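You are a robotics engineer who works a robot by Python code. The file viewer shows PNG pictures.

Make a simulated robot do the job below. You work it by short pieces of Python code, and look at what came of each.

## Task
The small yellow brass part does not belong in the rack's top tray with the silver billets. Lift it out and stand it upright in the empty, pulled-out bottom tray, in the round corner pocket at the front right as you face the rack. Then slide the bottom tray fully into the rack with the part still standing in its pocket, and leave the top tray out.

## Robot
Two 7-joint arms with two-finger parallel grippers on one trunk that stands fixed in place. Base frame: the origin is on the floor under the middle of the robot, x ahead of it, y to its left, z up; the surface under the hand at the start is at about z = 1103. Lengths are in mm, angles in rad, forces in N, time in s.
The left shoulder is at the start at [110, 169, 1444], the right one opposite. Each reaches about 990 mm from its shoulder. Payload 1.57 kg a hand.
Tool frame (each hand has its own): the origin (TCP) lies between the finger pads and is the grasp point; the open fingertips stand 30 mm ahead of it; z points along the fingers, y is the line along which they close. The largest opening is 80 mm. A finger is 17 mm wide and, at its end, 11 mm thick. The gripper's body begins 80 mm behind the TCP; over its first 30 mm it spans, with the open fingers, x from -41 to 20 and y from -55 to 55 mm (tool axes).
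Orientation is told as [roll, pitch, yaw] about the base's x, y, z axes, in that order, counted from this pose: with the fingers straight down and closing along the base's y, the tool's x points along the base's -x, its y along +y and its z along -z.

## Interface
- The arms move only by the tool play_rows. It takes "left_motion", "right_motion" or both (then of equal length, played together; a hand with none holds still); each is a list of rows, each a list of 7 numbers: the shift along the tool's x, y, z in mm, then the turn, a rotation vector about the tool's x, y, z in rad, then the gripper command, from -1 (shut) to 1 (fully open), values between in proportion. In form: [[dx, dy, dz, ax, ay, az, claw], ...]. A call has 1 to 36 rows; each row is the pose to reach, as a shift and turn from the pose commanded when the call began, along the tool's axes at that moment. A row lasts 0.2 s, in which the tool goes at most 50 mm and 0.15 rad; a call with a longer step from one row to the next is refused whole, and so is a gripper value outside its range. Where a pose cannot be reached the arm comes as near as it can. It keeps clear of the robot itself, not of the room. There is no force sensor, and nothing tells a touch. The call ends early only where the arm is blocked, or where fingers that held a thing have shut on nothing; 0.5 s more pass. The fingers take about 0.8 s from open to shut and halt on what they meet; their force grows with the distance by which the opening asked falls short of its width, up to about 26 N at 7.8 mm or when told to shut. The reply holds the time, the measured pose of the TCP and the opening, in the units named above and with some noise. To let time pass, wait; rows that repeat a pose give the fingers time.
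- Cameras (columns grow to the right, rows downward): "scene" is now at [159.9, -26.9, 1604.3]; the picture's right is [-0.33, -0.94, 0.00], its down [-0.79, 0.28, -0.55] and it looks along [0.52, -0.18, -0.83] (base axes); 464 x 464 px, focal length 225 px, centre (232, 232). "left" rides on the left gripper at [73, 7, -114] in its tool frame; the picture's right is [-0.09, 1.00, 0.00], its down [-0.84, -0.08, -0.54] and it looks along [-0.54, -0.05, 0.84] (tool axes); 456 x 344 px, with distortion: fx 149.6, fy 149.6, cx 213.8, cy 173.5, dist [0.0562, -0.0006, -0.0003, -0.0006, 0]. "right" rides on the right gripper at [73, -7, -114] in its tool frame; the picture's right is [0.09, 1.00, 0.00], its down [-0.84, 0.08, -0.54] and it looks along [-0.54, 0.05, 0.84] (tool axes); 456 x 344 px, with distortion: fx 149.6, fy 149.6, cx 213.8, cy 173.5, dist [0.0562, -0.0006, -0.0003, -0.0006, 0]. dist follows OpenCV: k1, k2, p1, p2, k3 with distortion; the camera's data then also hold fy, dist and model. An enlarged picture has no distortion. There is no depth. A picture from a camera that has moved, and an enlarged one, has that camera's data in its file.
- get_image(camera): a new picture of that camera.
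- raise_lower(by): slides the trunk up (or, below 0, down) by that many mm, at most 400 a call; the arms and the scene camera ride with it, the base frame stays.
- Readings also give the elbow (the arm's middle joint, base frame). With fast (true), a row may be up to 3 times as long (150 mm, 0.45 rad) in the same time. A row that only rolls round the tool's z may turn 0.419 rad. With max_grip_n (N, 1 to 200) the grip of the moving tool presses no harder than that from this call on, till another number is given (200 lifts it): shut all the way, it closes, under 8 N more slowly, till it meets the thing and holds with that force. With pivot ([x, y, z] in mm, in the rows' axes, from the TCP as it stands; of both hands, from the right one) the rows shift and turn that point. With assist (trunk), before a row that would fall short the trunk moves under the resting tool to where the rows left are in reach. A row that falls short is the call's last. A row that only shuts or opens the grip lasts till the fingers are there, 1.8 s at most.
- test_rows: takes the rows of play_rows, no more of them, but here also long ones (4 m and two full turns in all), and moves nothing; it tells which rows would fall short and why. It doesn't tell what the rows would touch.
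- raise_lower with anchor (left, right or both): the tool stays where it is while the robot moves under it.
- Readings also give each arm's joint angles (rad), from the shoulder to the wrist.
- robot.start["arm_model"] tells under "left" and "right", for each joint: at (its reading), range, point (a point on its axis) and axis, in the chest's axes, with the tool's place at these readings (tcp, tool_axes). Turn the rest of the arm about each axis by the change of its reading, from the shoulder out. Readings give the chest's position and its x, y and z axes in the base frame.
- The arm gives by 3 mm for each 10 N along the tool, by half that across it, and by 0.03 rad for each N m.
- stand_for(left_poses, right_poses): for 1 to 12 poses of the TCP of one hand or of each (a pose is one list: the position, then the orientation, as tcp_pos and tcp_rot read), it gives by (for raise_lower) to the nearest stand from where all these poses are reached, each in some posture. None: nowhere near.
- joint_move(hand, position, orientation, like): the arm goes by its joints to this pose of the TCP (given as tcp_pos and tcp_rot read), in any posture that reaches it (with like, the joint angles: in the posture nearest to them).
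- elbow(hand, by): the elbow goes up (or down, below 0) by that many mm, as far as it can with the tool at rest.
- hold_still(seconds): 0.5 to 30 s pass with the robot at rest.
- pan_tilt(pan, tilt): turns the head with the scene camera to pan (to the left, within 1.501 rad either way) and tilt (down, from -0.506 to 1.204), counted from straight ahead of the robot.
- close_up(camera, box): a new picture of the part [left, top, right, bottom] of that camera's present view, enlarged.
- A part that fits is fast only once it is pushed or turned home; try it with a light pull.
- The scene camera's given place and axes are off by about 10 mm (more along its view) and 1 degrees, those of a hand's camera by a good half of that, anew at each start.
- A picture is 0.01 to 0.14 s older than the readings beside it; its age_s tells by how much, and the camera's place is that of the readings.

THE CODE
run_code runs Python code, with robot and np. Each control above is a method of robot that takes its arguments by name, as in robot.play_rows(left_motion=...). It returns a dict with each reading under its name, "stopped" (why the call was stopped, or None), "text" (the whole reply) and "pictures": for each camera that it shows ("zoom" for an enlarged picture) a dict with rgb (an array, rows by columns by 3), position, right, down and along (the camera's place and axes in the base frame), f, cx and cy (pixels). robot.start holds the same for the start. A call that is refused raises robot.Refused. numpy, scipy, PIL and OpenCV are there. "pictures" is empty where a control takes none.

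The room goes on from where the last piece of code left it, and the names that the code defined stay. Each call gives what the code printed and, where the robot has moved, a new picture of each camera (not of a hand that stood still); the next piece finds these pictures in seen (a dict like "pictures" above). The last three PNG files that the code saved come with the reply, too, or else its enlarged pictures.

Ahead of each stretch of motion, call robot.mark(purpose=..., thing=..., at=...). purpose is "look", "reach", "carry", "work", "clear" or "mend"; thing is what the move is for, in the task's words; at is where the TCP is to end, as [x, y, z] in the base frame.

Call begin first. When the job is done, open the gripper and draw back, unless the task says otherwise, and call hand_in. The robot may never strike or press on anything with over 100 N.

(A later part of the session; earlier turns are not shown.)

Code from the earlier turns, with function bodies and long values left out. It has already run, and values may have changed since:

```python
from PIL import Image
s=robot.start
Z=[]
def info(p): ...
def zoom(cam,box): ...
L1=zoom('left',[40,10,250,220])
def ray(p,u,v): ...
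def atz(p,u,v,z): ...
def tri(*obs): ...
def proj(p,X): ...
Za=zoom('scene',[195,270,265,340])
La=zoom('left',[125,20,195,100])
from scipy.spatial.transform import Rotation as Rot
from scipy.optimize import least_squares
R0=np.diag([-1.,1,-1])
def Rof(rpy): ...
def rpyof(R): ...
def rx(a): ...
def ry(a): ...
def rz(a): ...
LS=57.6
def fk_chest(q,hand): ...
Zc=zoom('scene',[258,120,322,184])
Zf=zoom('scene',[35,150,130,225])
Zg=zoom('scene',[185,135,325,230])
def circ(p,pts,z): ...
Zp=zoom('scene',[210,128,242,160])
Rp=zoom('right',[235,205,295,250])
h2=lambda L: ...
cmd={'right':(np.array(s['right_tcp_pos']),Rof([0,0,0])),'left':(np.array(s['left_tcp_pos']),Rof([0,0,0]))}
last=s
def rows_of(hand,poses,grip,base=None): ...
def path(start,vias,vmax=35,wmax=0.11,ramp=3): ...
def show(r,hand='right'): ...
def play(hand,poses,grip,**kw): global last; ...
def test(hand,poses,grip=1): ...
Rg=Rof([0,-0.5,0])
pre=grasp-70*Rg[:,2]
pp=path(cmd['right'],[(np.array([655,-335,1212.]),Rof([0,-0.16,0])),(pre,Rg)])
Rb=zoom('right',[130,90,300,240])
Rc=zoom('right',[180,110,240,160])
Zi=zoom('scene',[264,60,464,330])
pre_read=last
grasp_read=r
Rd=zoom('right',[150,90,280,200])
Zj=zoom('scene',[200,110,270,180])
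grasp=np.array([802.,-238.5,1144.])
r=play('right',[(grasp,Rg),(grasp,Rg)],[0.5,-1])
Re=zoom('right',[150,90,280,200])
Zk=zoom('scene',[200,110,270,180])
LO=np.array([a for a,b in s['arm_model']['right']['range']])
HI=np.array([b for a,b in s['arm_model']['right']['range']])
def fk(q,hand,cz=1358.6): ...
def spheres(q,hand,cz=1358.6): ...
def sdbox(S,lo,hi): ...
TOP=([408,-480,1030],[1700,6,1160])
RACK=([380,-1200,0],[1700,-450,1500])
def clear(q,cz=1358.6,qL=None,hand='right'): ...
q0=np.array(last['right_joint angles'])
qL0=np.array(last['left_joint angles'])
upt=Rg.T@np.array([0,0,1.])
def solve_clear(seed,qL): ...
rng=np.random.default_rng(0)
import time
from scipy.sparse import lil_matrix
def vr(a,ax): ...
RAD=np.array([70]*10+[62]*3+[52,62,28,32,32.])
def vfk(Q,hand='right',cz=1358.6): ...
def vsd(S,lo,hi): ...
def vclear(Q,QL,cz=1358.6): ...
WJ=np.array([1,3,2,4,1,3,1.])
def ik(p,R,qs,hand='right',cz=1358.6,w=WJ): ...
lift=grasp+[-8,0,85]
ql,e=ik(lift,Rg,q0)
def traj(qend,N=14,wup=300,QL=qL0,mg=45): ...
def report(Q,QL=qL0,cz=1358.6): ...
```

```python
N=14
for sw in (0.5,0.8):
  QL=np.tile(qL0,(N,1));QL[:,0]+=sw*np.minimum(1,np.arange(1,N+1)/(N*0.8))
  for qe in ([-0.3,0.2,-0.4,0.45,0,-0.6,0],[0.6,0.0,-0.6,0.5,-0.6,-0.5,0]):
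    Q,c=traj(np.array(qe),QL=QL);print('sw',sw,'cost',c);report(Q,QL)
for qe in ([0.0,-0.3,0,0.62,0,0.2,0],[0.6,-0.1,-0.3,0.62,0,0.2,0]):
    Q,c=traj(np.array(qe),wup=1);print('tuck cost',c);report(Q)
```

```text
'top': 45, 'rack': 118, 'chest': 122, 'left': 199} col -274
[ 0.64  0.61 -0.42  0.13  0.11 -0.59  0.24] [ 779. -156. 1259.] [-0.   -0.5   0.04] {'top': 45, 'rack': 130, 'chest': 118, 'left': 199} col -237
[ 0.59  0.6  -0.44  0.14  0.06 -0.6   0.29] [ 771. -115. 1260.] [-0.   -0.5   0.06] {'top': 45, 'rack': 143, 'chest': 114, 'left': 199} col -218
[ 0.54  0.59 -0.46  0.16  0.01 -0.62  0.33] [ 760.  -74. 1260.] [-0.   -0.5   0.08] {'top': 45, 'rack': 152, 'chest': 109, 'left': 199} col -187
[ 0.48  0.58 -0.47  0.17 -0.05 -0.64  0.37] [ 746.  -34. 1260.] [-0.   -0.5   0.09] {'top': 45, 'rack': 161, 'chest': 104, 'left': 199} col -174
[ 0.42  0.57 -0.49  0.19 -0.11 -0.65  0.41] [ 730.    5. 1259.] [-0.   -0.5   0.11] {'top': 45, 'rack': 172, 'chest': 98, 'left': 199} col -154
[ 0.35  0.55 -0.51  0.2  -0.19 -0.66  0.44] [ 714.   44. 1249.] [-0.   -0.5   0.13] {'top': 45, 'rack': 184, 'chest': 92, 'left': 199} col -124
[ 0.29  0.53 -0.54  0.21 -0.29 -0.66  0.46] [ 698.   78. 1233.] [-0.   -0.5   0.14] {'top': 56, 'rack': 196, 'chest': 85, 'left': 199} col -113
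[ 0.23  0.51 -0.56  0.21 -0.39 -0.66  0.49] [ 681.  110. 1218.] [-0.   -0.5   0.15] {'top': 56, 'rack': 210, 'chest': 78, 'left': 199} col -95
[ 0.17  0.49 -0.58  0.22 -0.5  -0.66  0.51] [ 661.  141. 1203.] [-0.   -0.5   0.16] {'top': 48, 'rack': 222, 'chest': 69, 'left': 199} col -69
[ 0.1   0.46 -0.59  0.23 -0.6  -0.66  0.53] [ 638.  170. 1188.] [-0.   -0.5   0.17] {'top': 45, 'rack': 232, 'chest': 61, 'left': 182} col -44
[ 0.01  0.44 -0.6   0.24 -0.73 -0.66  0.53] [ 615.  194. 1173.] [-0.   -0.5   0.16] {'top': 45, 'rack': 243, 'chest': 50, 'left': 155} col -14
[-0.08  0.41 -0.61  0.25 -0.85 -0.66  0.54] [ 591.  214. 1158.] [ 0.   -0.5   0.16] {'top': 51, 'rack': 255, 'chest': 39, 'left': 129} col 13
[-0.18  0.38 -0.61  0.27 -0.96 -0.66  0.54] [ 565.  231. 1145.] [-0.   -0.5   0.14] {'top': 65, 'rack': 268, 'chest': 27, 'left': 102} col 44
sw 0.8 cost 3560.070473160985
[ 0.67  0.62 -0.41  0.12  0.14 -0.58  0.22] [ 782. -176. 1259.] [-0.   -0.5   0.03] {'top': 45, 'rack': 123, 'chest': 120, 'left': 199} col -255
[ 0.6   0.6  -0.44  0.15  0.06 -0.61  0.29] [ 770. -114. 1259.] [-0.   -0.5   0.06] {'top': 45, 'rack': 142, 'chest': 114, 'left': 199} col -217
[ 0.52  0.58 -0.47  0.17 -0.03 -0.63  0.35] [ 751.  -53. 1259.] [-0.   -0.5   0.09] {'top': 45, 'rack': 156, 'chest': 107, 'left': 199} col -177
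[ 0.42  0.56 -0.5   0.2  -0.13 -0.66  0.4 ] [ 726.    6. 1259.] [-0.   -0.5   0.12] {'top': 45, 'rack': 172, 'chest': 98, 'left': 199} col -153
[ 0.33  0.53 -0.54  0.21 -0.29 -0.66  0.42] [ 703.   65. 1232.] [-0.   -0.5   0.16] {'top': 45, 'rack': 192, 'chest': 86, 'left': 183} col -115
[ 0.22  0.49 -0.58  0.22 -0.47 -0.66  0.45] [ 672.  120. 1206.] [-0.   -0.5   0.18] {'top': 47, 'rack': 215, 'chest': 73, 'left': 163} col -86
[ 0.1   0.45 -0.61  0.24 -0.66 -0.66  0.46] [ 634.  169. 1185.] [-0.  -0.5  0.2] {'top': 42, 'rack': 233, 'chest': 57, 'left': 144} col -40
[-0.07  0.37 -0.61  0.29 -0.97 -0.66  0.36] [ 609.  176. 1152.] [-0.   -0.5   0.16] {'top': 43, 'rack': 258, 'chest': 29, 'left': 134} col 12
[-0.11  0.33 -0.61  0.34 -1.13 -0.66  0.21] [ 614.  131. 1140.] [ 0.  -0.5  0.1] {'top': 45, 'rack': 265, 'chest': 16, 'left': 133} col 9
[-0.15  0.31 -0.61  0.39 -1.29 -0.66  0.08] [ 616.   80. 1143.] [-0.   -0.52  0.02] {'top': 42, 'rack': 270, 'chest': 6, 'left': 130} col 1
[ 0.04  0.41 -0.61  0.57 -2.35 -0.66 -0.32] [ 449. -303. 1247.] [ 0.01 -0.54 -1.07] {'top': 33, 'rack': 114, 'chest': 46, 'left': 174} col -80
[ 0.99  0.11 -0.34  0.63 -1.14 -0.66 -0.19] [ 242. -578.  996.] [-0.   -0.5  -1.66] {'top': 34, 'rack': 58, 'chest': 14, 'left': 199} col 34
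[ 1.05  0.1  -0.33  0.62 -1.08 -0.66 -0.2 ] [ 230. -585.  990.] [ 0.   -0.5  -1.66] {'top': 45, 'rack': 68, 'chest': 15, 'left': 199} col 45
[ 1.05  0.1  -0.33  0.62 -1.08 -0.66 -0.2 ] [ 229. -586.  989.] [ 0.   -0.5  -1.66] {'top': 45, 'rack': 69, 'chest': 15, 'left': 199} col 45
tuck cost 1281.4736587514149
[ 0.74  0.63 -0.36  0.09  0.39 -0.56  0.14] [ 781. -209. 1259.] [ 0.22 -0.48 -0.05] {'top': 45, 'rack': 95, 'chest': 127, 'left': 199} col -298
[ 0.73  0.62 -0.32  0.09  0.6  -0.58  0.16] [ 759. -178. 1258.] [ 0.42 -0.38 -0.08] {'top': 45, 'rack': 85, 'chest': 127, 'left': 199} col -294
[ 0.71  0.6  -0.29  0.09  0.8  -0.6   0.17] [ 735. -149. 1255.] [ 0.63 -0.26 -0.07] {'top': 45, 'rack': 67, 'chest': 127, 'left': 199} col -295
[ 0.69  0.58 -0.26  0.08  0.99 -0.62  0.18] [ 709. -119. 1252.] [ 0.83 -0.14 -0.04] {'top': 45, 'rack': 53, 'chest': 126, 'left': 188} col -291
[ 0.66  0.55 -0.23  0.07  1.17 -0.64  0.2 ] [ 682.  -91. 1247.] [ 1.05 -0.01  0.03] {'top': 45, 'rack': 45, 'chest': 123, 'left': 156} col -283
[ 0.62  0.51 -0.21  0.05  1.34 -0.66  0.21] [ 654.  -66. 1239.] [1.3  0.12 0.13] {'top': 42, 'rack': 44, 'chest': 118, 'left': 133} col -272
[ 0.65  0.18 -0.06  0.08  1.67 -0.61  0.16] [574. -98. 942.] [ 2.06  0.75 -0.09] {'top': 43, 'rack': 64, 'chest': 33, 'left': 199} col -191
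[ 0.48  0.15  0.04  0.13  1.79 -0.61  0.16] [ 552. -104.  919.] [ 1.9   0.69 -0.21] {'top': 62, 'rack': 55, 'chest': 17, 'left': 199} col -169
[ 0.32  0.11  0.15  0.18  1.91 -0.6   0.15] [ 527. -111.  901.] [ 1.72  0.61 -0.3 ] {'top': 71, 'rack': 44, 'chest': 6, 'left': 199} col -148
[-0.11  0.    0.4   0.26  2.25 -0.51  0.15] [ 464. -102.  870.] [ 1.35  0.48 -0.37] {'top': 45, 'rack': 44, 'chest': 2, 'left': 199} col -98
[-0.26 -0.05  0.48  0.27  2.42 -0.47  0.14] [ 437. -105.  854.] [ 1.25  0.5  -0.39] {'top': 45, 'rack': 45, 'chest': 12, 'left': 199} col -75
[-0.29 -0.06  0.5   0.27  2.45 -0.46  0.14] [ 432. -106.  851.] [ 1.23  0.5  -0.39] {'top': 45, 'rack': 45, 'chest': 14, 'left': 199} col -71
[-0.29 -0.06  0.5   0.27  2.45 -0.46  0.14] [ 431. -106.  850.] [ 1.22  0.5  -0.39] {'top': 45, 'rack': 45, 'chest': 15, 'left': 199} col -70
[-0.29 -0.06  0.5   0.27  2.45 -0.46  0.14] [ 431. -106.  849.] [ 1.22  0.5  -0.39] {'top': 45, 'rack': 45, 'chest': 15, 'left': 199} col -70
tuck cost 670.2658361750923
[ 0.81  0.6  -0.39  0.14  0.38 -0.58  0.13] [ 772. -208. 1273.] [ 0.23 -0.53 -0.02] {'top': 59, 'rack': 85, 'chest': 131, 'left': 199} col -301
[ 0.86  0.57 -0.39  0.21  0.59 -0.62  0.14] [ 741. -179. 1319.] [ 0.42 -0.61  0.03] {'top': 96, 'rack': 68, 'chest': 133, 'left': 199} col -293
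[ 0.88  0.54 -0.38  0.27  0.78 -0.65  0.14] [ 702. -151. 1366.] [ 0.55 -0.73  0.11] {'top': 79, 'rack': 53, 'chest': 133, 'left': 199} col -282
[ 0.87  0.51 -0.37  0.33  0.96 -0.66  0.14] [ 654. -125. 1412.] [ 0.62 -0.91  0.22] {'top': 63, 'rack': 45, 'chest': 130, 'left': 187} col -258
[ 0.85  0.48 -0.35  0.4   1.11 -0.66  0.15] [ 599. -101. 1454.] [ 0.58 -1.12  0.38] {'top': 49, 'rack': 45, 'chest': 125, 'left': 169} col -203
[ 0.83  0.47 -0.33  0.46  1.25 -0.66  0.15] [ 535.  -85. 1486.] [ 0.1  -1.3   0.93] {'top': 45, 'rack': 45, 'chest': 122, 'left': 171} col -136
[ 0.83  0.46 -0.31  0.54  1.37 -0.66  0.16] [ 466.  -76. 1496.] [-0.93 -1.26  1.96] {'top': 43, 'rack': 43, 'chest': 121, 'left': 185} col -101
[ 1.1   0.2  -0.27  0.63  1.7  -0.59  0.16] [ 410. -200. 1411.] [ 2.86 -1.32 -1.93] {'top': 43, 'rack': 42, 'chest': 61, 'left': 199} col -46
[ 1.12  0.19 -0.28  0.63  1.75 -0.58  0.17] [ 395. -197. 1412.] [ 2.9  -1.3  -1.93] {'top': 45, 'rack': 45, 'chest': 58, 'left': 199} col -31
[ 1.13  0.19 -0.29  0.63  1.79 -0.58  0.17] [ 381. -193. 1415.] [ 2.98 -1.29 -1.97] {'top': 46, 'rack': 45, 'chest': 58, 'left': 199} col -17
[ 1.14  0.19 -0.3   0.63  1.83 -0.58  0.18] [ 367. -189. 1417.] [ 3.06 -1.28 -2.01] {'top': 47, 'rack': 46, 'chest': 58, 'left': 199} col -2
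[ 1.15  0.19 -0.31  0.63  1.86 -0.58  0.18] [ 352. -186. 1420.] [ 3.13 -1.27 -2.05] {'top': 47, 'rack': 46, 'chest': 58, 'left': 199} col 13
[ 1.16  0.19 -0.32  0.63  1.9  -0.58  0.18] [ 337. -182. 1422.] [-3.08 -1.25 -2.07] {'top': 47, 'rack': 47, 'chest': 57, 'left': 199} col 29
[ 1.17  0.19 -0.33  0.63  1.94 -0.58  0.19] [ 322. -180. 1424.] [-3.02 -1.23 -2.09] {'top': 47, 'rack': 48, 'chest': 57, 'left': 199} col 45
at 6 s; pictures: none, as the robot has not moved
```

```python
def sim(poses,qs,hand='right',cz=1358.6,w=np.ones(7)):
    out=[];E=[]
    for p,R in poses:
        qs,e=ik(np.array(p),R,np.array(qs),hand,cz,w);out.append(qs);E.append(e)
    return np.array(out),np.array(E)
for w in (np.ones(7),WJ,np.sqrt(WJ)):
    Q,E=sim(pp+path((pre,Rg),[(grasp,Rg)]),s['right_joint angles'],w=w);print(Q[len(pp)-1],Q[-1])
def Ry(yaw,t=0.5): return Rof([0,-t,yaw])
vias=[(grasp+[0,0,40],Rg),(grasp+[-5,8,88],Rg),(np.array([770,-150,1250.]),Ry(0.08)),(np.array([705,50,1245.]),Ry(0.28)),(np.array([620,190,1205.]),Ry(0.42)),(np.array([505,285,1140.]),Ry(0.5))]
pr=path(cmd['right'],vias,vmax=40,ramp=3);n=len(pr);print(n)
def left_swing(n,sw,k0=0,k1=None):
    k1=k1 or n;u=np.clip((np.arange(1,n+1)-k0)/(k1-k0),0,1);u=u*u*(3-2*u);sh=np.array([113.2,169,0])
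    p0,R_=cmd['left']
    return [(sh+rz(sw*a)@(p0-sh)+[0,0,-15*a],rz(sw*a)@R_) for a in u],u
pl,u=left_swing(n,0.85,2,n-1);QL=np.tile(qL0,(n,1));QL[:,0]+=0.85*u
for w in (np.ones(7),WJ):
    Q,E=sim(pr,q0,w=w);print(E.max());report(Q[1::2],QL[1::2]);report(Q[-1:],QL[-1:])
print(pl[-1][0])
print(robot.test_rows(left_motion=rows_of('left',pl,1),right_motion=rows_of('right',pr,-1))['text'])
sp=s['pictures']['left']
print([atz(sp,u,v,0).round() for u,v in [(230,0),(350,0),(455,0),(455,100),(360,190),(255,195)]])
```

```text
[ 1.023  0.646 -0.571  0.069  0.247 -0.498  0.224] [ 0.818  0.631 -0.466 -0.01   0.194 -0.408  0.136]
[ 0.989  0.605 -0.558  0.104  0.136 -0.532  0.21 ] [ 0.793  0.563 -0.449  0.068  0.033 -0.473  0.128]
[ 1.016  0.635 -0.569  0.078  0.219 -0.506  0.222] [ 0.818  0.606 -0.464  0.018  0.133 -0.432  0.141]
21
0.06271119707269711
[ 0.75  0.58 -0.42  0.08  0.07 -0.5   0.12] [ 802. -238. 1178.] [-0.  -0.5 -0. ] {'top': -37, 'rack': 106, 'chest': 125, 'left': 199} col -304
[ 0.7   0.61 -0.39  0.1   0.14 -0.56  0.14] [ 792. -217. 1240.] [-0.   -0.5   0.02] {'top': 26, 'rack': 114, 'chest': 123, 'left': 199} col -292
[ 0.71  0.6  -0.48  0.14  0.1  -0.59  0.23] [ 768. -143. 1250.] [ 0.   -0.5   0.09] {'top': 36, 'rack': 125, 'chest': 121, 'left': 199} col -232
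[ 0.69  0.6  -0.54  0.15  0.08 -0.6   0.31] [ 745.  -68. 1249.] [ 0.   -0.5   0.16] {'top': 35, 'rack': 138, 'chest': 117, 'left': 199} col -196
[ 0.62  0.61 -0.58  0.15  0.08 -0.6   0.38] [ 722.    6. 1247.] [ 0.   -0.5   0.23] {'top': 33, 'rack': 148, 'chest': 110, 'left': 199} col -159
[ 0.53  0.62 -0.6   0.14  0.08 -0.59  0.46] [ 692.   78. 1242.] [ 0.   -0.5   0.31] {'top': 62, 'rack': 160, 'chest': 103, 'left': 199} col -129
[ 0.37  0.56 -0.63  0.18 -0.16 -0.62  0.45] [ 654.  144. 1224.] [ 0.   -0.5   0.37] {'top': 80, 'rack': 188, 'chest': 89, 'left': 199} col -93
[ 0.11  0.46 -0.63  0.24 -0.55 -0.66  0.33] [ 609.  203. 1199.] [ 0.   -0.5   0.43] {'top': 48, 'rack': 231, 'chest': 59, 'left': 170} col -36
[-0.13  0.39 -0.63  0.28 -0.83 -0.66  0.25] [ 555.  251. 1169.] [ 0.   -0.5   0.47] {'top': 64, 'rack': 262, 'chest': 31, 'left': 106} col 36
[-0.29  0.35 -0.63  0.31 -0.98 -0.65  0.22] [ 514.  280. 1145.] [ 0.   -0.5   0.49] {'top': 92, 'rack': 281, 'chest': 9, 'left': 68} col 84
[-0.32  0.34 -0.63  0.31 -1.01 -0.65  0.22] [ 505.  285. 1140.] [ 0.  -0.5  0.5] {'top': 99, 'rack': 285, 'chest': 3, 'left': 60} col 94
0.15695715421589948
[ 0.76  0.58 -0.42  0.07  0.08 -0.5   0.12] [ 802. -238. 1178.] [-0.  -0.5 -0. ] {'top': -37, 'rack': 106, 'chest': 126, 'left': 199} col -304
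[ 0.72  0.63 -0.4   0.08  0.18 -0.54  0.15] [ 792. -217. 1240.] [-0.   -0.5   0.02] {'top': 26, 'rack': 112, 'chest': 124, 'left': 199} col -293
[ 0.77  0.64 -0.5   0.1   0.2  -0.56  0.26] [ 768. -143. 1250.] [ 0.   -0.5   0.09] {'top': 36, 'rack': 119, 'chest': 124, 'left': 199} col -232
[ 0.75  0.65 -0.56  0.11  0.2  -0.56  0.34] [ 745.  -68. 1249.] [ 0.   -0.5   0.16] {'top': 35, 'rack': 134, 'chest': 120, 'left': 199} col -197
[ 0.66  0.65 -0.59  0.12  0.18 -0.57  0.41] [ 722.    6. 1247.] [ 0.   -0.5   0.23] {'top': 33, 'rack': 144, 'chest': 112, 'left': 199} col -159
[ 0.56  0.65 -0.61  0.12  0.15 -0.57  0.48] [ 692.   78. 1242.] [ 0.   -0.5   0.31] {'top': 62, 'rack': 158, 'chest': 104, 'left': 199} col -131
[ 0.37  0.56 -0.63  0.18 -0.16 -0.62  0.46] [ 654.  144. 1224.] [-0.   -0.5   0.37] {'top': 80, 'rack': 188, 'chest': 89, 'left': 199} col -93
[ 0.11  0.46 -0.63  0.24 -0.55 -0.66  0.33] [ 609.  203. 1199.] [-0.   -0.5   0.43] {'top': 48, 'rack': 231, 'chest': 59, 'left': 170} col -36
[-0.13  0.39 -0.63  0.28 -0.83 -0.66  0.25] [ 555.  252. 1169.] [-0.   -0.5   0.47] {'top': 64, 'rack': 262, 'chest': 31, 'left': 106} col 36
[-0.29  0.35 -0.63  0.31 -0.98 -0.65  0.22] [ 514.  280. 1145.] [-0.   -0.5   0.49] {'top': 92, 'rack': 281, 'chest': 9, 'left': 68} col 84
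[-0.32  0.34 -0.63  0.31 -1.01 -0.65  0.22] [ 505.  285. 1140.] [-0.  -0.5  0.5] {'top': 99, 'rack': 285, 'chest': 3, 'left': 60} col 94
[ 469.622  576.394 1170.7  ]
every row is in reach
[array([253., 299.,   0.]), array([335., 965.,   0.]), array([ 421., 1504.,    0.]), array([ 948., 1881.,    0.]), array([1762., 1619.,    0.]), array([1744.,  537.,    0.])]
at 6 s; pictures: scene
```

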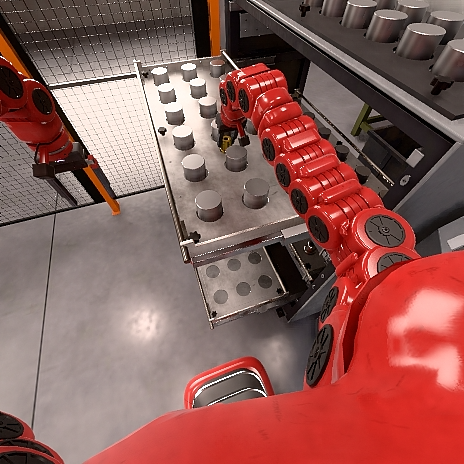

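```python
def family(p,R,qs,cz=1358.6,j=2,vals=None,QL=qL0,hand='right'):
    qs=np.array(qs)
    for v in vals:
        def f(q):
            S,t,Rq=vfk(q,hand,cz)
            return np.r_[t[0]-p,300*Rot.from_matrix(Rq[0]@R.T).as_rotvec(),(q[j]-v)*300,(q-qs)*0.3]
        a=least_squares(f,np.clip(qs,LO+1e-4,HI-1e-4),bounds=(LO,HI));qs=a.x
        if np.linalg.norm(a.fun[:6])<1.5: report(a.x[None],QL,cz)
qLs=qL0+[0.85,0,0,0,0,0,0]
for p,y in [((770,-150,1245),.08),((705,50,1240),.28),((630,180,1215),.42),((540,265,1165),.5)]:
    print(p);family(np.array(p),Ry(y),[0.4,0.55,-0.6,0.2,-0.2,-0.6,0.3],vals=[-0.62,-0.55,-0.45,-0.35,-0.2],QL=qLs)
```

```text
(770, -150, 1245)
[ 0.66  0.57 -0.45  0.17  0.02 -0.62  0.19] [ 770. -150. 1245.] [ 0.   -0.5   0.08] {'top': 31, 'rack': 131, 'chest': 117, 'left': 199} col -237
[ 0.47  0.52 -0.35  0.24 -0.09 -0.67  0.09] [ 770. -150. 1245.] [ 0.   -0.5   0.08] {'top': 31, 'rack': 158, 'chest': 103, 'left': 199} col -234
(705, 50, 1240)
[ 0.41  0.53 -0.55  0.22 -0.19 -0.66  0.3 ] [ 705.   50. 1240.] [ 0.   -0.5   0.28] {'top': 41, 'rack': 178, 'chest': 93, 'left': 199} col -132
(630, 180, 1215)
[ 0.22  0.5  -0.62  0.21 -0.35 -0.65  0.38] [ 630.  180. 1215.] [ 0.   -0.5   0.42] {'top': 58, 'rack': 216, 'chest': 73, 'left': 199} col -72
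(540, 265, 1165)
[-0.19  0.38 -0.62  0.29 -0.86 -0.66  0.22] [ 540.  265. 1165.] [ 0.  -0.5  0.5] {'top': 71, 'rack': 270, 'chest': 25, 'left': 93} col 52
[-0.32  0.38 -0.55  0.32 -0.86 -0.68  0.16] [ 540.  265. 1165.] [ 0.  -0.5  0.5] {'top': 74, 'rack': 284, 'chest': 18, 'left': 88} col 62
at 6 s; pictures: none, as the robot has not moved
```

```python
vias=[(grasp+[0,0,40],Rg),(grasp+[-5,8,88],Rg),(np.array([770,-150,1247.]),Ry(0.08)),(np.array([705,50,1241.]),Ry(0.28)),(np.array([630,180,1210.]),Ry(0.42)),(np.array([535,272,1155.]),Ry(0.5))]
pr=path(cmd['right'],vias,vmax=38,ramp=3);n=len(pr)
pl,u=left_swing(n,0.85,1,n-1)
t_=robot.test_rows(left_motion=rows_of('left',pl,1),right_motion=rows_of('right',pr,-1))['text'];print(n,t_)
if 'every row' in t_:
    robot.mark(purpose='carry',thing='small yellow brass part, out over the top tray\'s front edge',at=pr[-1][0].tolist())
    r=robot.play_rows(left_motion=rows_of('left',pl,1),right_motion=rows_of('right',pr,-1))
    print(r['text']);last=r
    if r['stopped'] is None: cmd['right']=pr[-1];cmd['left']=pl[-1]
    report(np.array([r['right_joint angles']]),np.array(r['left_joint angles']))
    Rf=zoom('right',[150,90,280,200])
    Image.fromarray(Rf['rgb']).resize((912,694),Image.LANCZOS).save('a.png')
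```

```text
21 every row is in reach
clock: 11.4
left_tcp_pos: [468.9, 576.2, 1171.4]
left_tcp_rot: [-0.002, 0.001, 0.846]
left_width: 80.0
left_joint angles: [1.709, 0.621, -0.538, 0.099, 0.3, -0.696, 0.347]
left_elbow: [297.8, 482.7, 1387.0]
right_tcp_pos: [533.4, 272.5, 1155.7]
right_tcp_rot: [-0.002, -0.5, 0.504]
right_width: 33.8
right_joint angles: [-0.258, 0.368, -0.6, 0.305, -0.897, -0.66, 0.197]
right_elbow: [307.0, 103.6, 1268.1]
left joints allow a turn about the tool's z of: [3.316, -2.618]
right joints allow a turn about the tool's z of: [2.793, -3.142]
trunk travel left (down, up): [-758.0, 132.0]
chest position: [2.8, 3.1, 1357.3]
chest axes: [[1.0, 0.0, -0.0024], [0.0, 1.0, -0.0021], [0.0024, 0.0021, 1.0]]
head pan, tilt: [-0.337, 0.983]
[-0.26  0.37 -0.6   0.3  -0.9  -0.66  0.2 ] [ 535.  270. 1156.] [-0.  -0.5  0.5] {'top': 77, 'rack': 277, 'chest': 18, 'left': 86} col 64
3.20 times; it has an f, cx and cy of its own {'position': array([ 433.3,  211.2, 1220.3]), 'right': array([-0.549,  0.835, -0.047]), 'down': array([0.378, 0.298, 0.876]), 'along': array([ 0.745,  0.463, -0.479]), 'f': 478.2, 'cx': 224.0, 'cy': 262.3, 'age_s': 0.022} (347, 456, 3)
at 11 s; pictures: scene, right, left, a.png
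```

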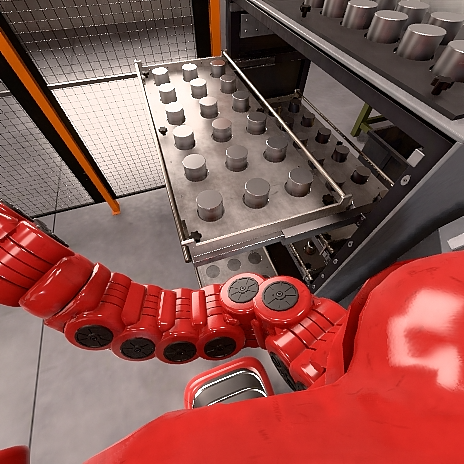

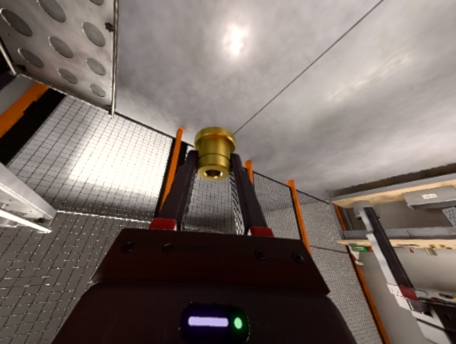

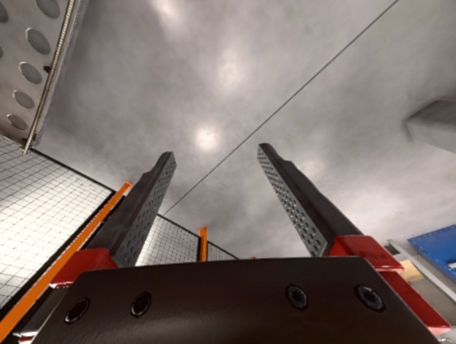

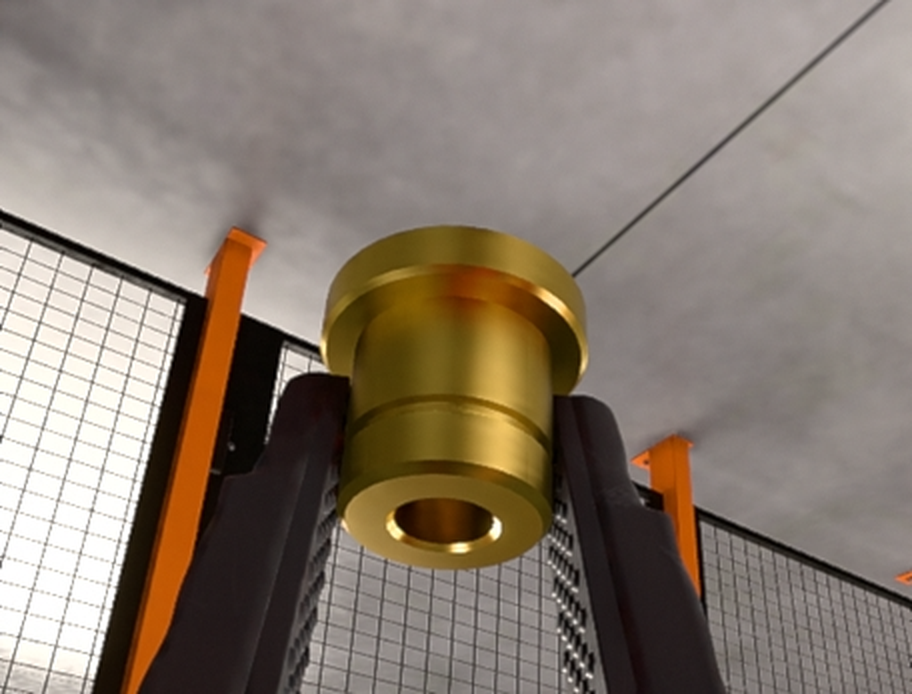

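```python
hiS=seen['scene'];hiR=seen['right'];hiL=seen['left']
q1=np.array(last['right_joint angles']);qL1=np.array(last['left_joint angles'])
for dz in (400,550):
  cz=1357.3-dz
  st=(cmd['right'][0]-[0,0,dz],cmd['right'][1])
  for zt in (340,):
    pr=path(st,[(np.array([560,80,570.]),Ry(0.3)),(np.array([558,-103,zt+110.]),Ry(0.1)),(np.array([558,-103,zt+0.]),Ry(0.1))],vmax=40)
    Q,E=sim(pr,q1,cz=cz,w=WJ);print(dz,zt,E.max());report(Q[1::2],qL1,cz)
print(robot.stand_for(right_poses=[[558,-103,340,0,-0.5,0.1],[558,-103,480,0,-0.5,0.1],[520,40,350,0,-0.7,-0.6],[520,-450,350,0,-0.8,-0.9]])['text'])
Rh=zoom('right',[0,0,160,125])
Sh=zoom('scene',[270,170,400,300])
Image.fromarray(Rh['rgb']).resize((912,694),Image.LANCZOS).save('a.png')
Image.fromarray(Sh['rgb']).resize((928,928),Image.LANCZOS).save('b.png')
```

```text
400 340 0.013849031289252797
[-0.25  0.33 -0.63  0.32 -1.02 -0.64  0.12] [540. 250. 730.] [-0.   -0.5   0.48] {'top': 115, 'rack': 279, 'chest': 6, 'left': 84} col 71
[-0.3   0.25 -0.63  0.39 -1.19 -0.6  -0.06] [549. 201. 677.] [-0.   -0.5   0.42] {'top': 130, 'rack': 289, 'chest': -30, 'left': 83} col 63
[-0.31  0.18 -0.63  0.44 -1.24 -0.56 -0.21] [557. 144. 624.] [-0.   -0.5   0.36] {'top': 147, 'rack': 295, 'chest': -59, 'left': 99} col 28
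[-0.28  0.13 -0.61  0.48 -1.2  -0.52 -0.33] [560.  84. 573.] [-0.  -0.5  0.3] {'top': 179, 'rack': 299, 'chest': -82, 'left': 124} col -20
[-0.22  0.08 -0.61  0.51 -1.12 -0.5  -0.47] [560.  16. 535.] [-0.   -0.5   0.24] {'top': 210, 'rack': 304, 'chest': -99, 'left': 148} col -76
[-0.08  0.04 -0.59  0.53 -1.01 -0.49 -0.61] [559. -55. 502.] [-0.   -0.5   0.18] {'top': 234, 'rack': 308, 'chest': -107, 'left': 172} col -131
[ 0.12 -0.   -0.54  0.5  -0.84 -0.45 -0.61] [ 558. -103.  446.] [-0.  -0.5  0.1] {'top': 234, 'rack': 275, 'chest': -101, 'left': 199} col -168
[ 0.29 -0.02 -0.46  0.42 -0.66 -0.38 -0.54] [ 558. -103.  374.] [-0.  -0.5  0.1] {'top': 234, 'rack': 275, 'chest': -92, 'left': 199} col -168
[ 0.36 -0.02 -0.41  0.38 -0.6  -0.34 -0.5 ] [ 558. -103.  340.] [ 0.  -0.5  0.1] {'top': 234, 'rack': 275, 'chest': -86, 'left': 199} col -168
550 340 0.016317588215209157
[-0.25  0.34 -0.63  0.34 -1.03 -0.67  0.09] [541. 238. 604.] [-0.   -0.5   0.47] {'top': 206, 'rack': 278, 'chest': 10, 'left': 82} col 66
[-0.32  0.3  -0.63  0.42 -1.27 -0.67 -0.17] [553. 166. 593.] [-0.   -0.5   0.39] {'top': 188, 'rack': 287, 'chest': -13, 'left': 77} col 44
[-0.36  0.27 -0.63  0.5  -1.43 -0.65 -0.39] [560.  89. 573.] [-0.   -0.5   0.31] {'top': 187, 'rack': 292, 'chest': -30, 'left': 82} col -13
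[-0.36  0.24 -0.63  0.56 -1.51 -0.64 -0.6 ] [560.  14. 547.] [-0.   -0.5   0.24] {'top': 206, 'rack': 294, 'chest': -40, 'left': 94} col -79
[-0.3   0.2  -0.62  0.61 -1.47 -0.62 -0.76] [559. -57. 510.] [-0.   -0.5   0.18] {'top': 240, 'rack': 292, 'chest': -47, 'left': 118} col -133
[-0.19  0.13 -0.62  0.61 -1.3  -0.57 -0.75] [ 558. -103.  448.] [ 0.  -0.5  0.1] {'top': 299, 'rack': 275, 'chest': -69, 'left': 147} col -168
[-0.06  0.05 -0.61  0.57 -1.07 -0.51 -0.68] [ 558. -103.  374.] [-0.  -0.5  0.1] {'top': 301, 'rack': 275, 'chest': -98, 'left': 172} col -168
[ 0.02  0.02 -0.59  0.54 -0.97 -0.48 -0.65] [ 558. -103.  340.] [-0.  -0.5  0.1] {'top': 301, 'rack': 275, 'chest': -105, 'left': 186} col -168
by: -500.0
2.94 times; it has an f, cx and cy of its own {'position': array([ 433.3,  211.2, 1220.3]), 'right': array([-0.549,  0.835, -0.047]), 'down': array([0.378, 0.298, 0.876]), 'along': array([ 0.745,  0.463, -0.479]), 'f': 440.5, 'cx': 587.8, 'cy': 476.5, 'age_s': 0.022} (347, 456, 3)
3.57 times; it has an f, cx and cy of its own {'position': array([ 158.5,  -22.7, 1603.8]), 'right': array([-0.331, -0.944,  0.003]), 'down': array([-0.786,  0.274, -0.553]), 'along': array([ 0.521, -0.185, -0.833]), 'f': 804.1, 'cx': -135.6, 'cy': 221.3, 'age_s': 0.048} (464, 464, 3)
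at 11 s; pictures: scene, a.png, b.png
```

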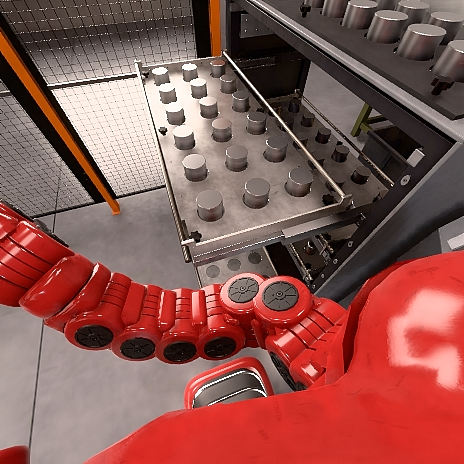

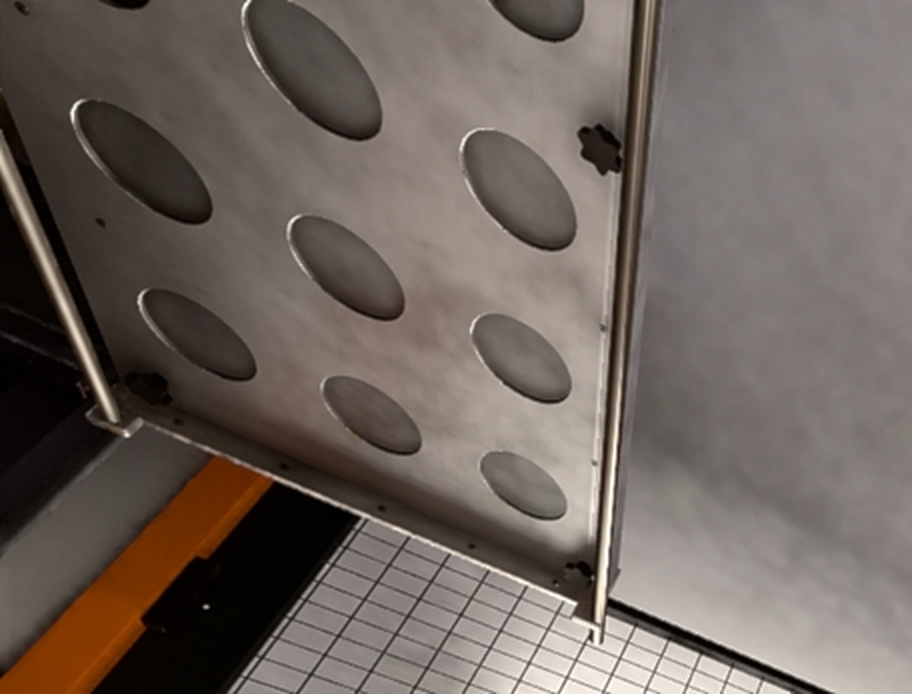

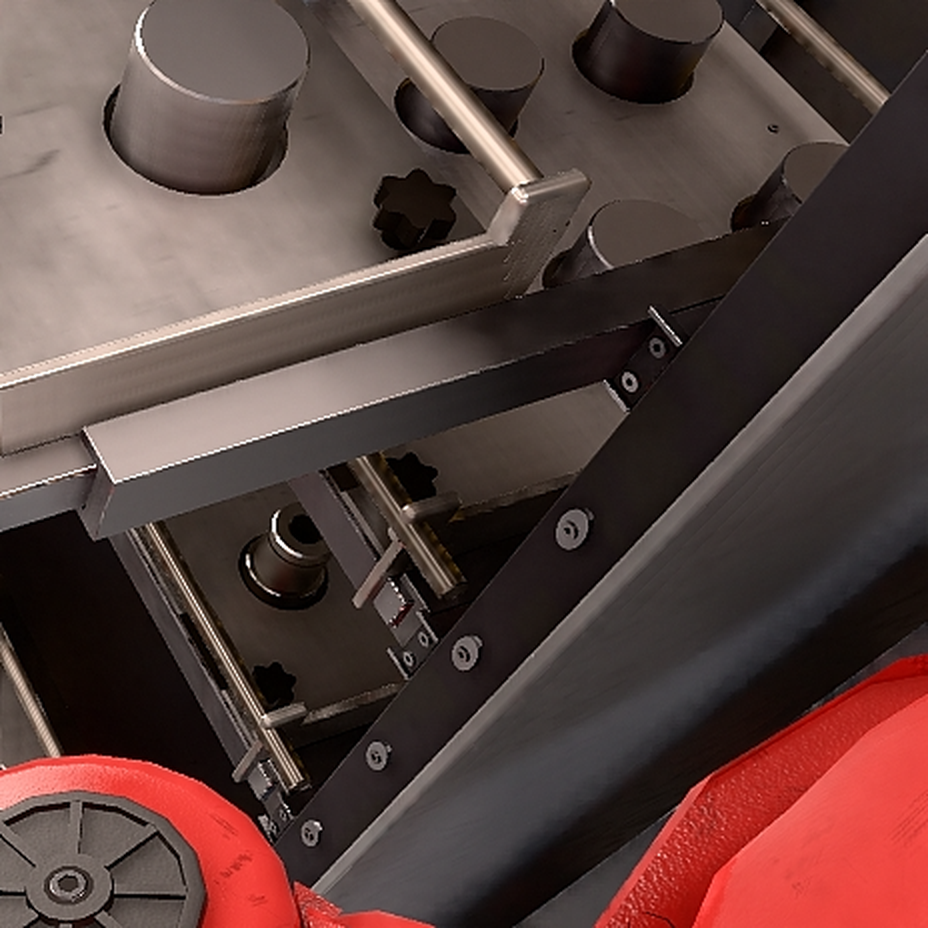

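```python
robot.mark(purpose='carry',thing='small yellow brass part, down to the bottom tray',at=(cmd['right'][0]-[0,0,400]).tolist())
r=robot.raise_lower(by=-400);print(r['text']);
dz=r['chest position'][2]-last['chest position'][2];last=r
for h in cmd: cmd[h]=(cmd[h][0]+[0,0,dz],cmd[h][1])
print(cmd['right'][0],cmd['left'][0])
```

```text
clock: 16.4
left_tcp_pos: [467.1, 576.0, 772.5]
left_tcp_rot: [-0.002, 0.003, 0.846]
left_width: 80.0
left_joint angles: [1.709, 0.628, -0.534, 0.093, 0.321, -0.691, 0.344]
left_elbow: [294.4, 484.4, 990.0]
right_tcp_pos: [533.5, 272.3, 757.3]
right_tcp_rot: [-0.002, -0.5, 0.504]
right_width: 33.8
right_joint angles: [-0.265, 0.37, -0.595, 0.307, -0.888, -0.663, 0.195]
right_elbow: [306.9, 102.8, 868.2]
trunk travel left (down, up): [-358.0, 532.0]
chest position: [1.7, 1.7, 956.7]
chest axes: [[1.0, 0.0, -0.0026], [0.0, 1.0, -0.0023], [0.0026, 0.0023, 1.0]]
head pan, tilt: [-0.337, 0.983]
[535.  272.  754.4] [469.622 576.394 770.1  ]
at 16 s; pictures: scene, right, left
```

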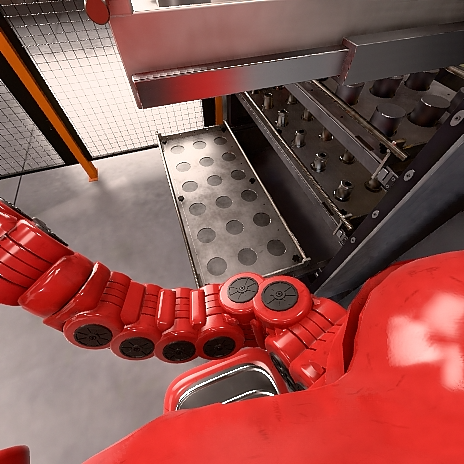

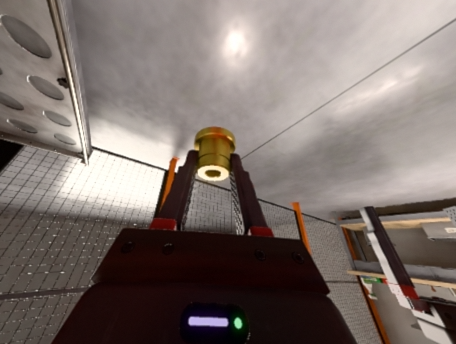

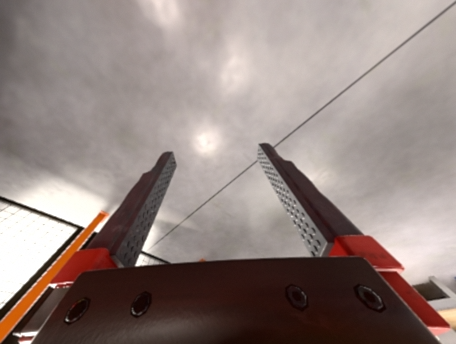

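```python
def save(p,name,k=2):
    im=Image.fromarray(p['rgb']);im.resize((im.width*k,im.height*k),Image.LANCZOS).save(name)
Sa=zoom('scene',[150,115,320,285]);save(Sa,'a.png')
Sb=zoom('scene',[290,130,440,280]);save(Sb,'b.png')
Ri=zoom('right',[0,0,130,180]);save(Ri,'c.png')
```

```text
2.73 times; it has an f, cx and cy of its own {'position': array([ 157.8,  -23.4, 1203.4]), 'right': array([-0.331, -0.944,  0.003]), 'down': array([-0.787,  0.274, -0.553]), 'along': array([ 0.521, -0.186, -0.833]), 'f': 614.9, 'cx': 223.8, 'cy': 319.3, 'age_s': 0.046} (464, 464, 3)
3.09 times; it has an f, cx and cy of its own {'position': array([ 157.8,  -23.4, 1203.4]), 'right': array([-0.331, -0.944,  0.003]), 'down': array([-0.787,  0.274, -0.553]), 'along': array([ 0.521, -0.186, -0.833]), 'f': 696.9, 'cx': -179.4, 'cy': 315.5, 'age_s': 0.046} (464, 464, 3)
2.08 times; it has an f, cx and cy of its own {'position': array([433.5, 210.6, 821.8]), 'right': array([-0.549,  0.834, -0.046]), 'down': array([0.378, 0.297, 0.877]), 'along': array([ 0.745,  0.464, -0.478]), 'f': 310.7, 'cx': 455.7, 'cy': 333.4, 'age_s': 0.02} (347, 456, 3)
at 16 s; pictures: a.png, b.png, c.png
```

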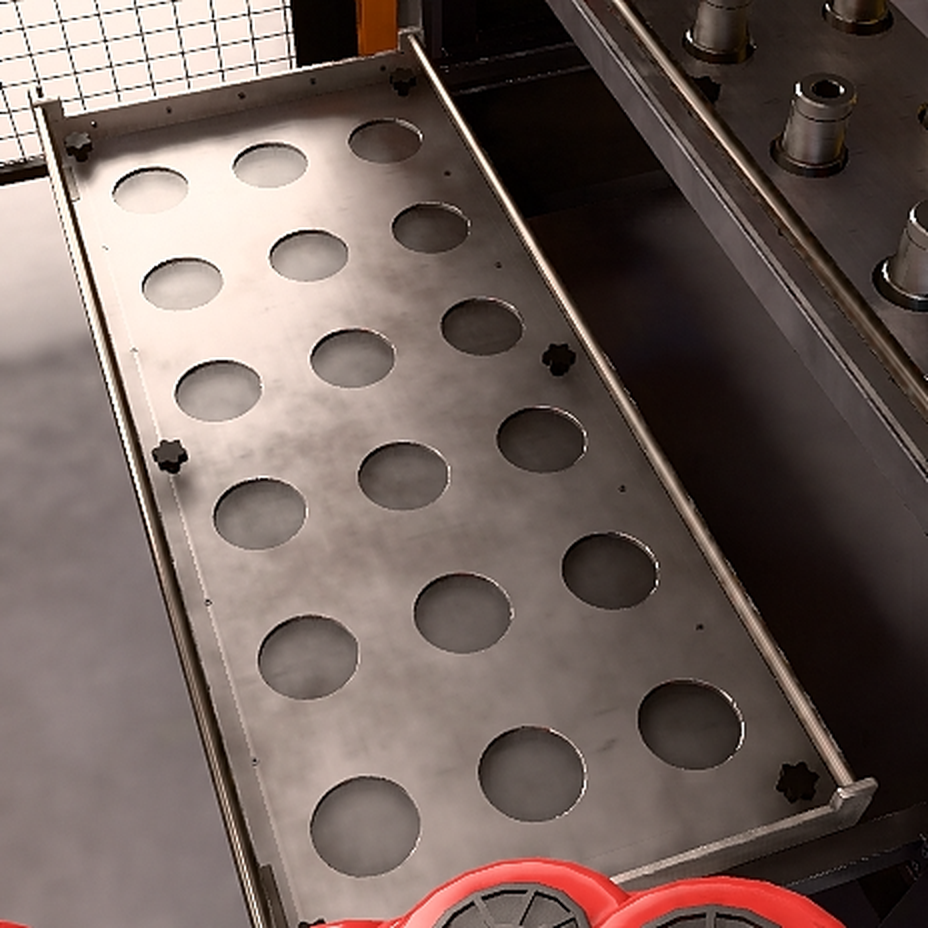

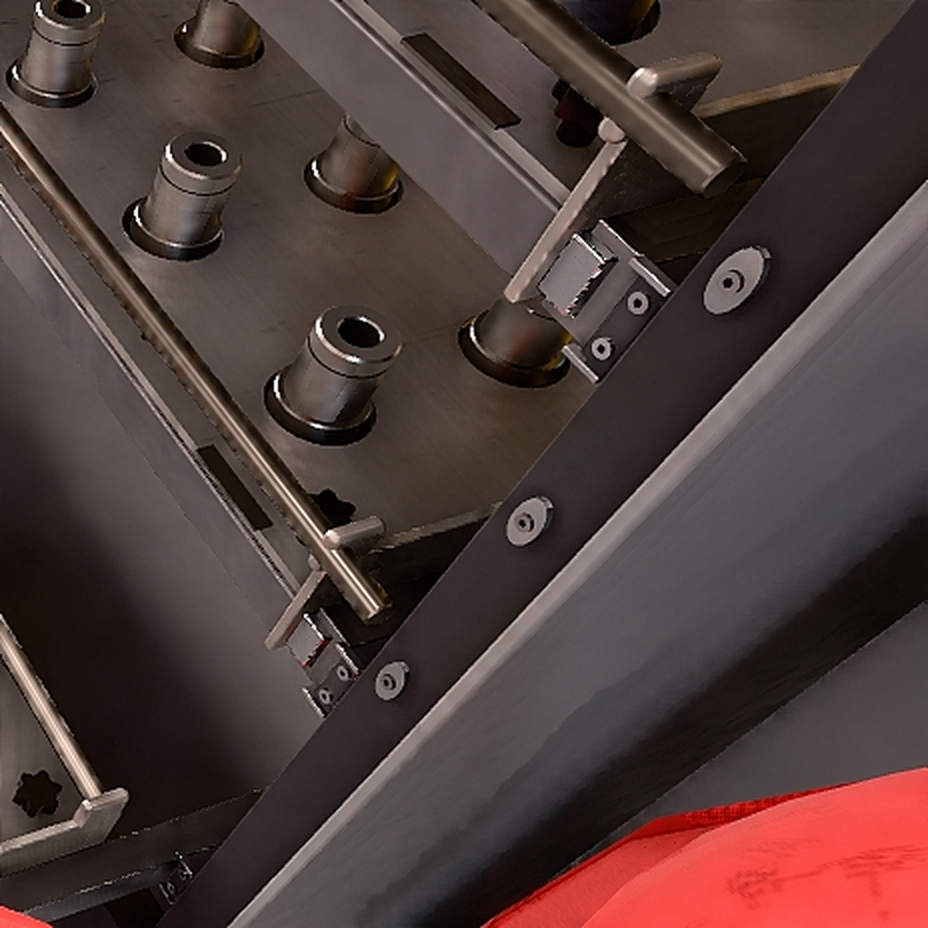

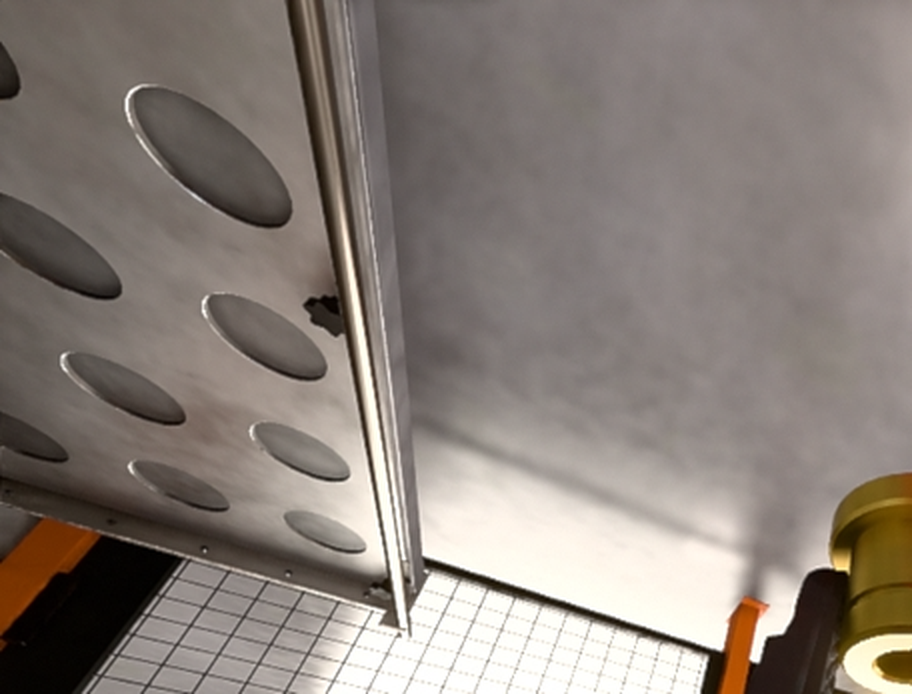

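```python
OBS=[]  # (cam, picture, key, u, v)
def add(cam,p,d,k=1):
    for key,(u,v) in d.items(): OBS.append((cam,p,key,u/k,v/k))
add('s',Sa,{(0,0):(365,826),(0,1):(533,774),(0,2):(691,724),(1,0):(309,657),(1,1):(463,613),(1,2):(610,570),(2,0):(260,513),(2,1):(404,475),(2,2):(542,439),(3,0):(218,390),(3,1):(353,358),(3,2):(482,326),(4,0):(182,283),(4,1):(309,255),(4,2):(431,227),(5,0):(150,190),(5,1):(270,165),(5,2):(386,141)},2)
add('s',Z[1],{(0,2):(245,210),(1,0):(110,185),(1,1):(165,167),(1,2):(218,150)})
add('s',Za,{(0,0):(172,178),(0,1):(322,127),'h4':(116,391),'br4':(97,334)})
add('l',L1,{(0,2):(159,109),(1,0):(257,156),(1,1):(218,160),(1,2):(180,163),(2,0):(268,202),(2,1):(233,205),(2,2):(198,209)})
add('l',La,{(0,0):(219,231),(0,1):(104,244),'h4':(253,31),'br4':(267,86)})
add('r',Rh,{(3,0):(518,188),(4,0):(521,358),(5,0):(523,485),(3,1):(312,66),(4,1):(346,267),(5,1):(371,414),(4,2):(141,161),(5,2):(197,334)},2)
add('r',Ri,{(2,0):(210,159),(3,0):(265,338),(4,0):(299,451),(5,0):(325,531),(4,1):(122,387),(5,1):(178,485)},2)
add('s',Sh,{'b2':(464,653),'b3':(375,757),'b4':(308,832),'h2':(453,592),'h3':(298,787),'lv2':(358,603),'lv3':(236,778),'br2':(408,513),'br3':(265,721)},2)
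add('s',Sb,{'b2':(730,283),'b3':(524,523),'b4':(388,682),'h2':(722,180),'h3':(379,613),'lv2':(512,297),'lv3':(270,645),'br2':(640,83),'br3':(330,540)},2)
add('s',Zp,{'part':(472,310)},2);add('r',Rc,{'part':(221.5,254)});add('r',Rd,{'part':(218,268)})
KN={}
def known(cam,p,rd,hand,d,k=1):
    for t,(u,v) in d.items():
        key='K%d'%len(KN);KN[key]=np.array(rd[hand+'_tcp_pos'])+Rof(rd[hand+'_tcp_rot'])@np.array(t,float);OBS.append((cam,p,key,u/k,v/k))
known('r',Rd,grasp_read,'right',{(8,40,30):(681,407),(-8,40,30):(664,484),(8,-40,30):(216,365),(-8,-40,30):(219,447)},2)
known('r',Rb,pre_read,'right',{(8,40,30):(933,448),(-8,40,30):(911,525),(8,-40,30):(418,401),(-8,-40,30):(422,490)},3)
known('s',Zj,grasp_read,'right',{(8,40,30):(196,515),(8,-40,30):(497,449)},2)
known('s',Zc,s,'right',{(8,40,30):(105,345),(8,-40,30):(288,299)})
known('s',Zf,s,'left',{(8,40,30):(207,322),(8,-40,30):(374,284)})
known('l',L1,s,'left',{(8,40,30):(414,216),(8,-40,30):(267,229)})
def corr(p,c):
    B=np.array([p['right'],p['down'],p['along']]).T
    B2=B@Rot.from_rotvec(c[3:]).as_matrix();q=dict(p);q.update(position=p['position']+B@c[:3],right=B2[:,0],down=B2[:,1],along=B2[:,2]);return q
def bundle(verbose=True):
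    global CAL,G,PT
    names=sorted({o[2] for o in OBS if isinstance(o[2],str) and o[2] not in KN})
    X0=[tri(*[(o[1],o[3],o[4]) for o in OBS if o[2]==n])[0] for n in names]
    def unpack(x): return {'s':x[:6],'r':x[6:12],'l':x[12:18]},x[18:24],dict(zip(names,x[24:].reshape(-1,3)))
    def f(x):
        C,g,P=unpack(x);res=[C['s']/np.array([8,8,15,.015,.015,.015]),C['r']/np.array([5,5,8,.009,.009,.009]),C['l']/np.array([5,5,8,.009,.009,.009])];cache={}
        for cam,p,key,u,v in OBS:
            X=KN[key] if key in KN else P[key] if isinstance(key,str) else g[:3]+rz(g[5])@[key[0]*g[3],-key[1]*g[4],0]
            if id(p) not in cache: cache[id(p)]=corr(p,C[cam])
            o,d=ray(cache[id(p)],u,v);D=np.linalg.norm(X-o)
            res.append(((X-o)-d*D)/np.hypot(0.7,D*(0.0015 if cam=='s' else 0.004)))
        return np.concatenate(res)
    a=least_squares(f,np.r_[np.zeros(18),555,-103,340,162,137,0,np.ravel(X0)],x_scale='jac')
    CAL,G,PT=unpack(a.x);sd=np.sqrt(np.diag(np.linalg.inv(a.jac.T@a.jac)))
    print('cost',a.cost,len(a.fun));print(CAL);print('grid',G,sd[18:24])
    for n in names: print(n,PT[n].round(1))
bundle()
cS=lambda p:corr(p,CAL['s']);cR=lambda p:corr(p,CAL['r']);cL=lambda p:corr(p,CAL['l'])
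print(circ(cS(Sa),h2([(310,826),(421,826),(365,775),(365,877)]),G[2]))
for zp in (1097,1103): print(circ(cS(Zp),h2([(286,635),(300,675),(340,712),(390,733),(435,741)]),zp),circ(cR(Rp),h2([(233,375),(240,340),(265,308),(300,284),(338,267)]),zp),circ(cS(Zg),[(38,325),(50,352),(85,364),(118,350),(128,325)],zp))
```

```text
cost 14.83228630285684 282
{'s': array([ 5.578, -4.038, 14.193, -0.   , -0.002,  0.   ]), 'r': array([ 1.289, -0.938, -7.722, -0.006, -0.008, -0.006]), 'l': array([-2.022,  1.507, 13.332,  0.003,  0.006,  0.003])}
grid [ 561.973 -106.604  337.033  161.738  135.795   -0.002] [2.3   1.369 3.992 0.97  0.761 0.003]
b2 [ 381.9 -496.3  868.6]
b3 [ 380.9 -494.2  740. ]
b4 [ 382.7 -497.4  610.5]
br2 [ 448.5 -492.5  901.8]
br3 [ 448.4 -492.6  645.6]
br4 [450.7 -12.2 383.9]
h2 [ 404.9 -493.7  894. ]
h3 [ 403.5 -489.8  644.8]
h4 [407.5 -14.7 379.5]
lv2 [ 446.4 -499.2  804.8]
lv3 [ 446.4 -499.   549.8]
part [ 807.2 -238.4 1143.1]
(array([ 562.974, -106.725]), np.float64(84.40294725510505), np.float64(0.055700328805649235))
(array([ 811.823, -238.37 ]), np.float64(42.68361496295343), np.float64(0.027485403048189028)) (array([ 809.78 , -237.033]), np.float64(44.536333186603585), np.float64(0.09410145143644044)) (array([ 566.22, -109.44]), np.float64(76.7425290387316), np.float64(1.0386511321887753))
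(array([ 804.068, -235.929]), np.float64(42.16904123020998), np.float64(0.027154051893518272)) (array([ 802.153, -240.566]), np.float64(43.26254030976572), np.float64(0.0914100363555761)) (array([ 561.426, -108.553]), np.float64(75.8173569398311), np.float64(1.026129639076835))
at 16 s; pictures: none, as the robot has not moved
```

```python
RACK=([330,-1200,0],[1700,-482,1500])
cz=last['chest position'][2];q1=np.array(last['right_joint angles']);qL1=np.array(last['left_joint angles'])
def Rpush(roll,pitch): return rx(-roll)@Ry(0,pitch)
print(Rpush(0.65,0.4))
for yaw in (0.0,0.3,0.6):
    hover=np.array([562.5,-106.6,425.])-6*np.array([np.cos(yaw),np.sin(yaw),0])
    pr=path(cmd['right'],[(np.array([590,80,610.]),Ry((0.5+yaw)/2)),(hover+[3,18,55],Ry(yaw)),(hover,Ry(yaw))],vmax=40)
    print('yaw',yaw,len(pr));Rp_=Rpush(0.65,0.4)
    test('right',pr+[(hover-[0,0,55],Ry(yaw)),(hover+[0,0,30],Ry(yaw)),(np.array([560,30,440.]),Rp_),(np.array([580,-10,388.]),Rp_),(np.array([580,-250,388.]),Rp_),(np.array([580,-495,388.]),Rp_)],-1)
```

```text
[[-0.921  0.     0.389]
 [-0.236  0.796 -0.557]
 [-0.31  -0.605 -0.733]]
yaw 0.0 16
every row is in reach
yaw 0.3 16
every row is in reach
yaw 0.6 16
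every row is in reach
at 16 s; pictures: scene
```

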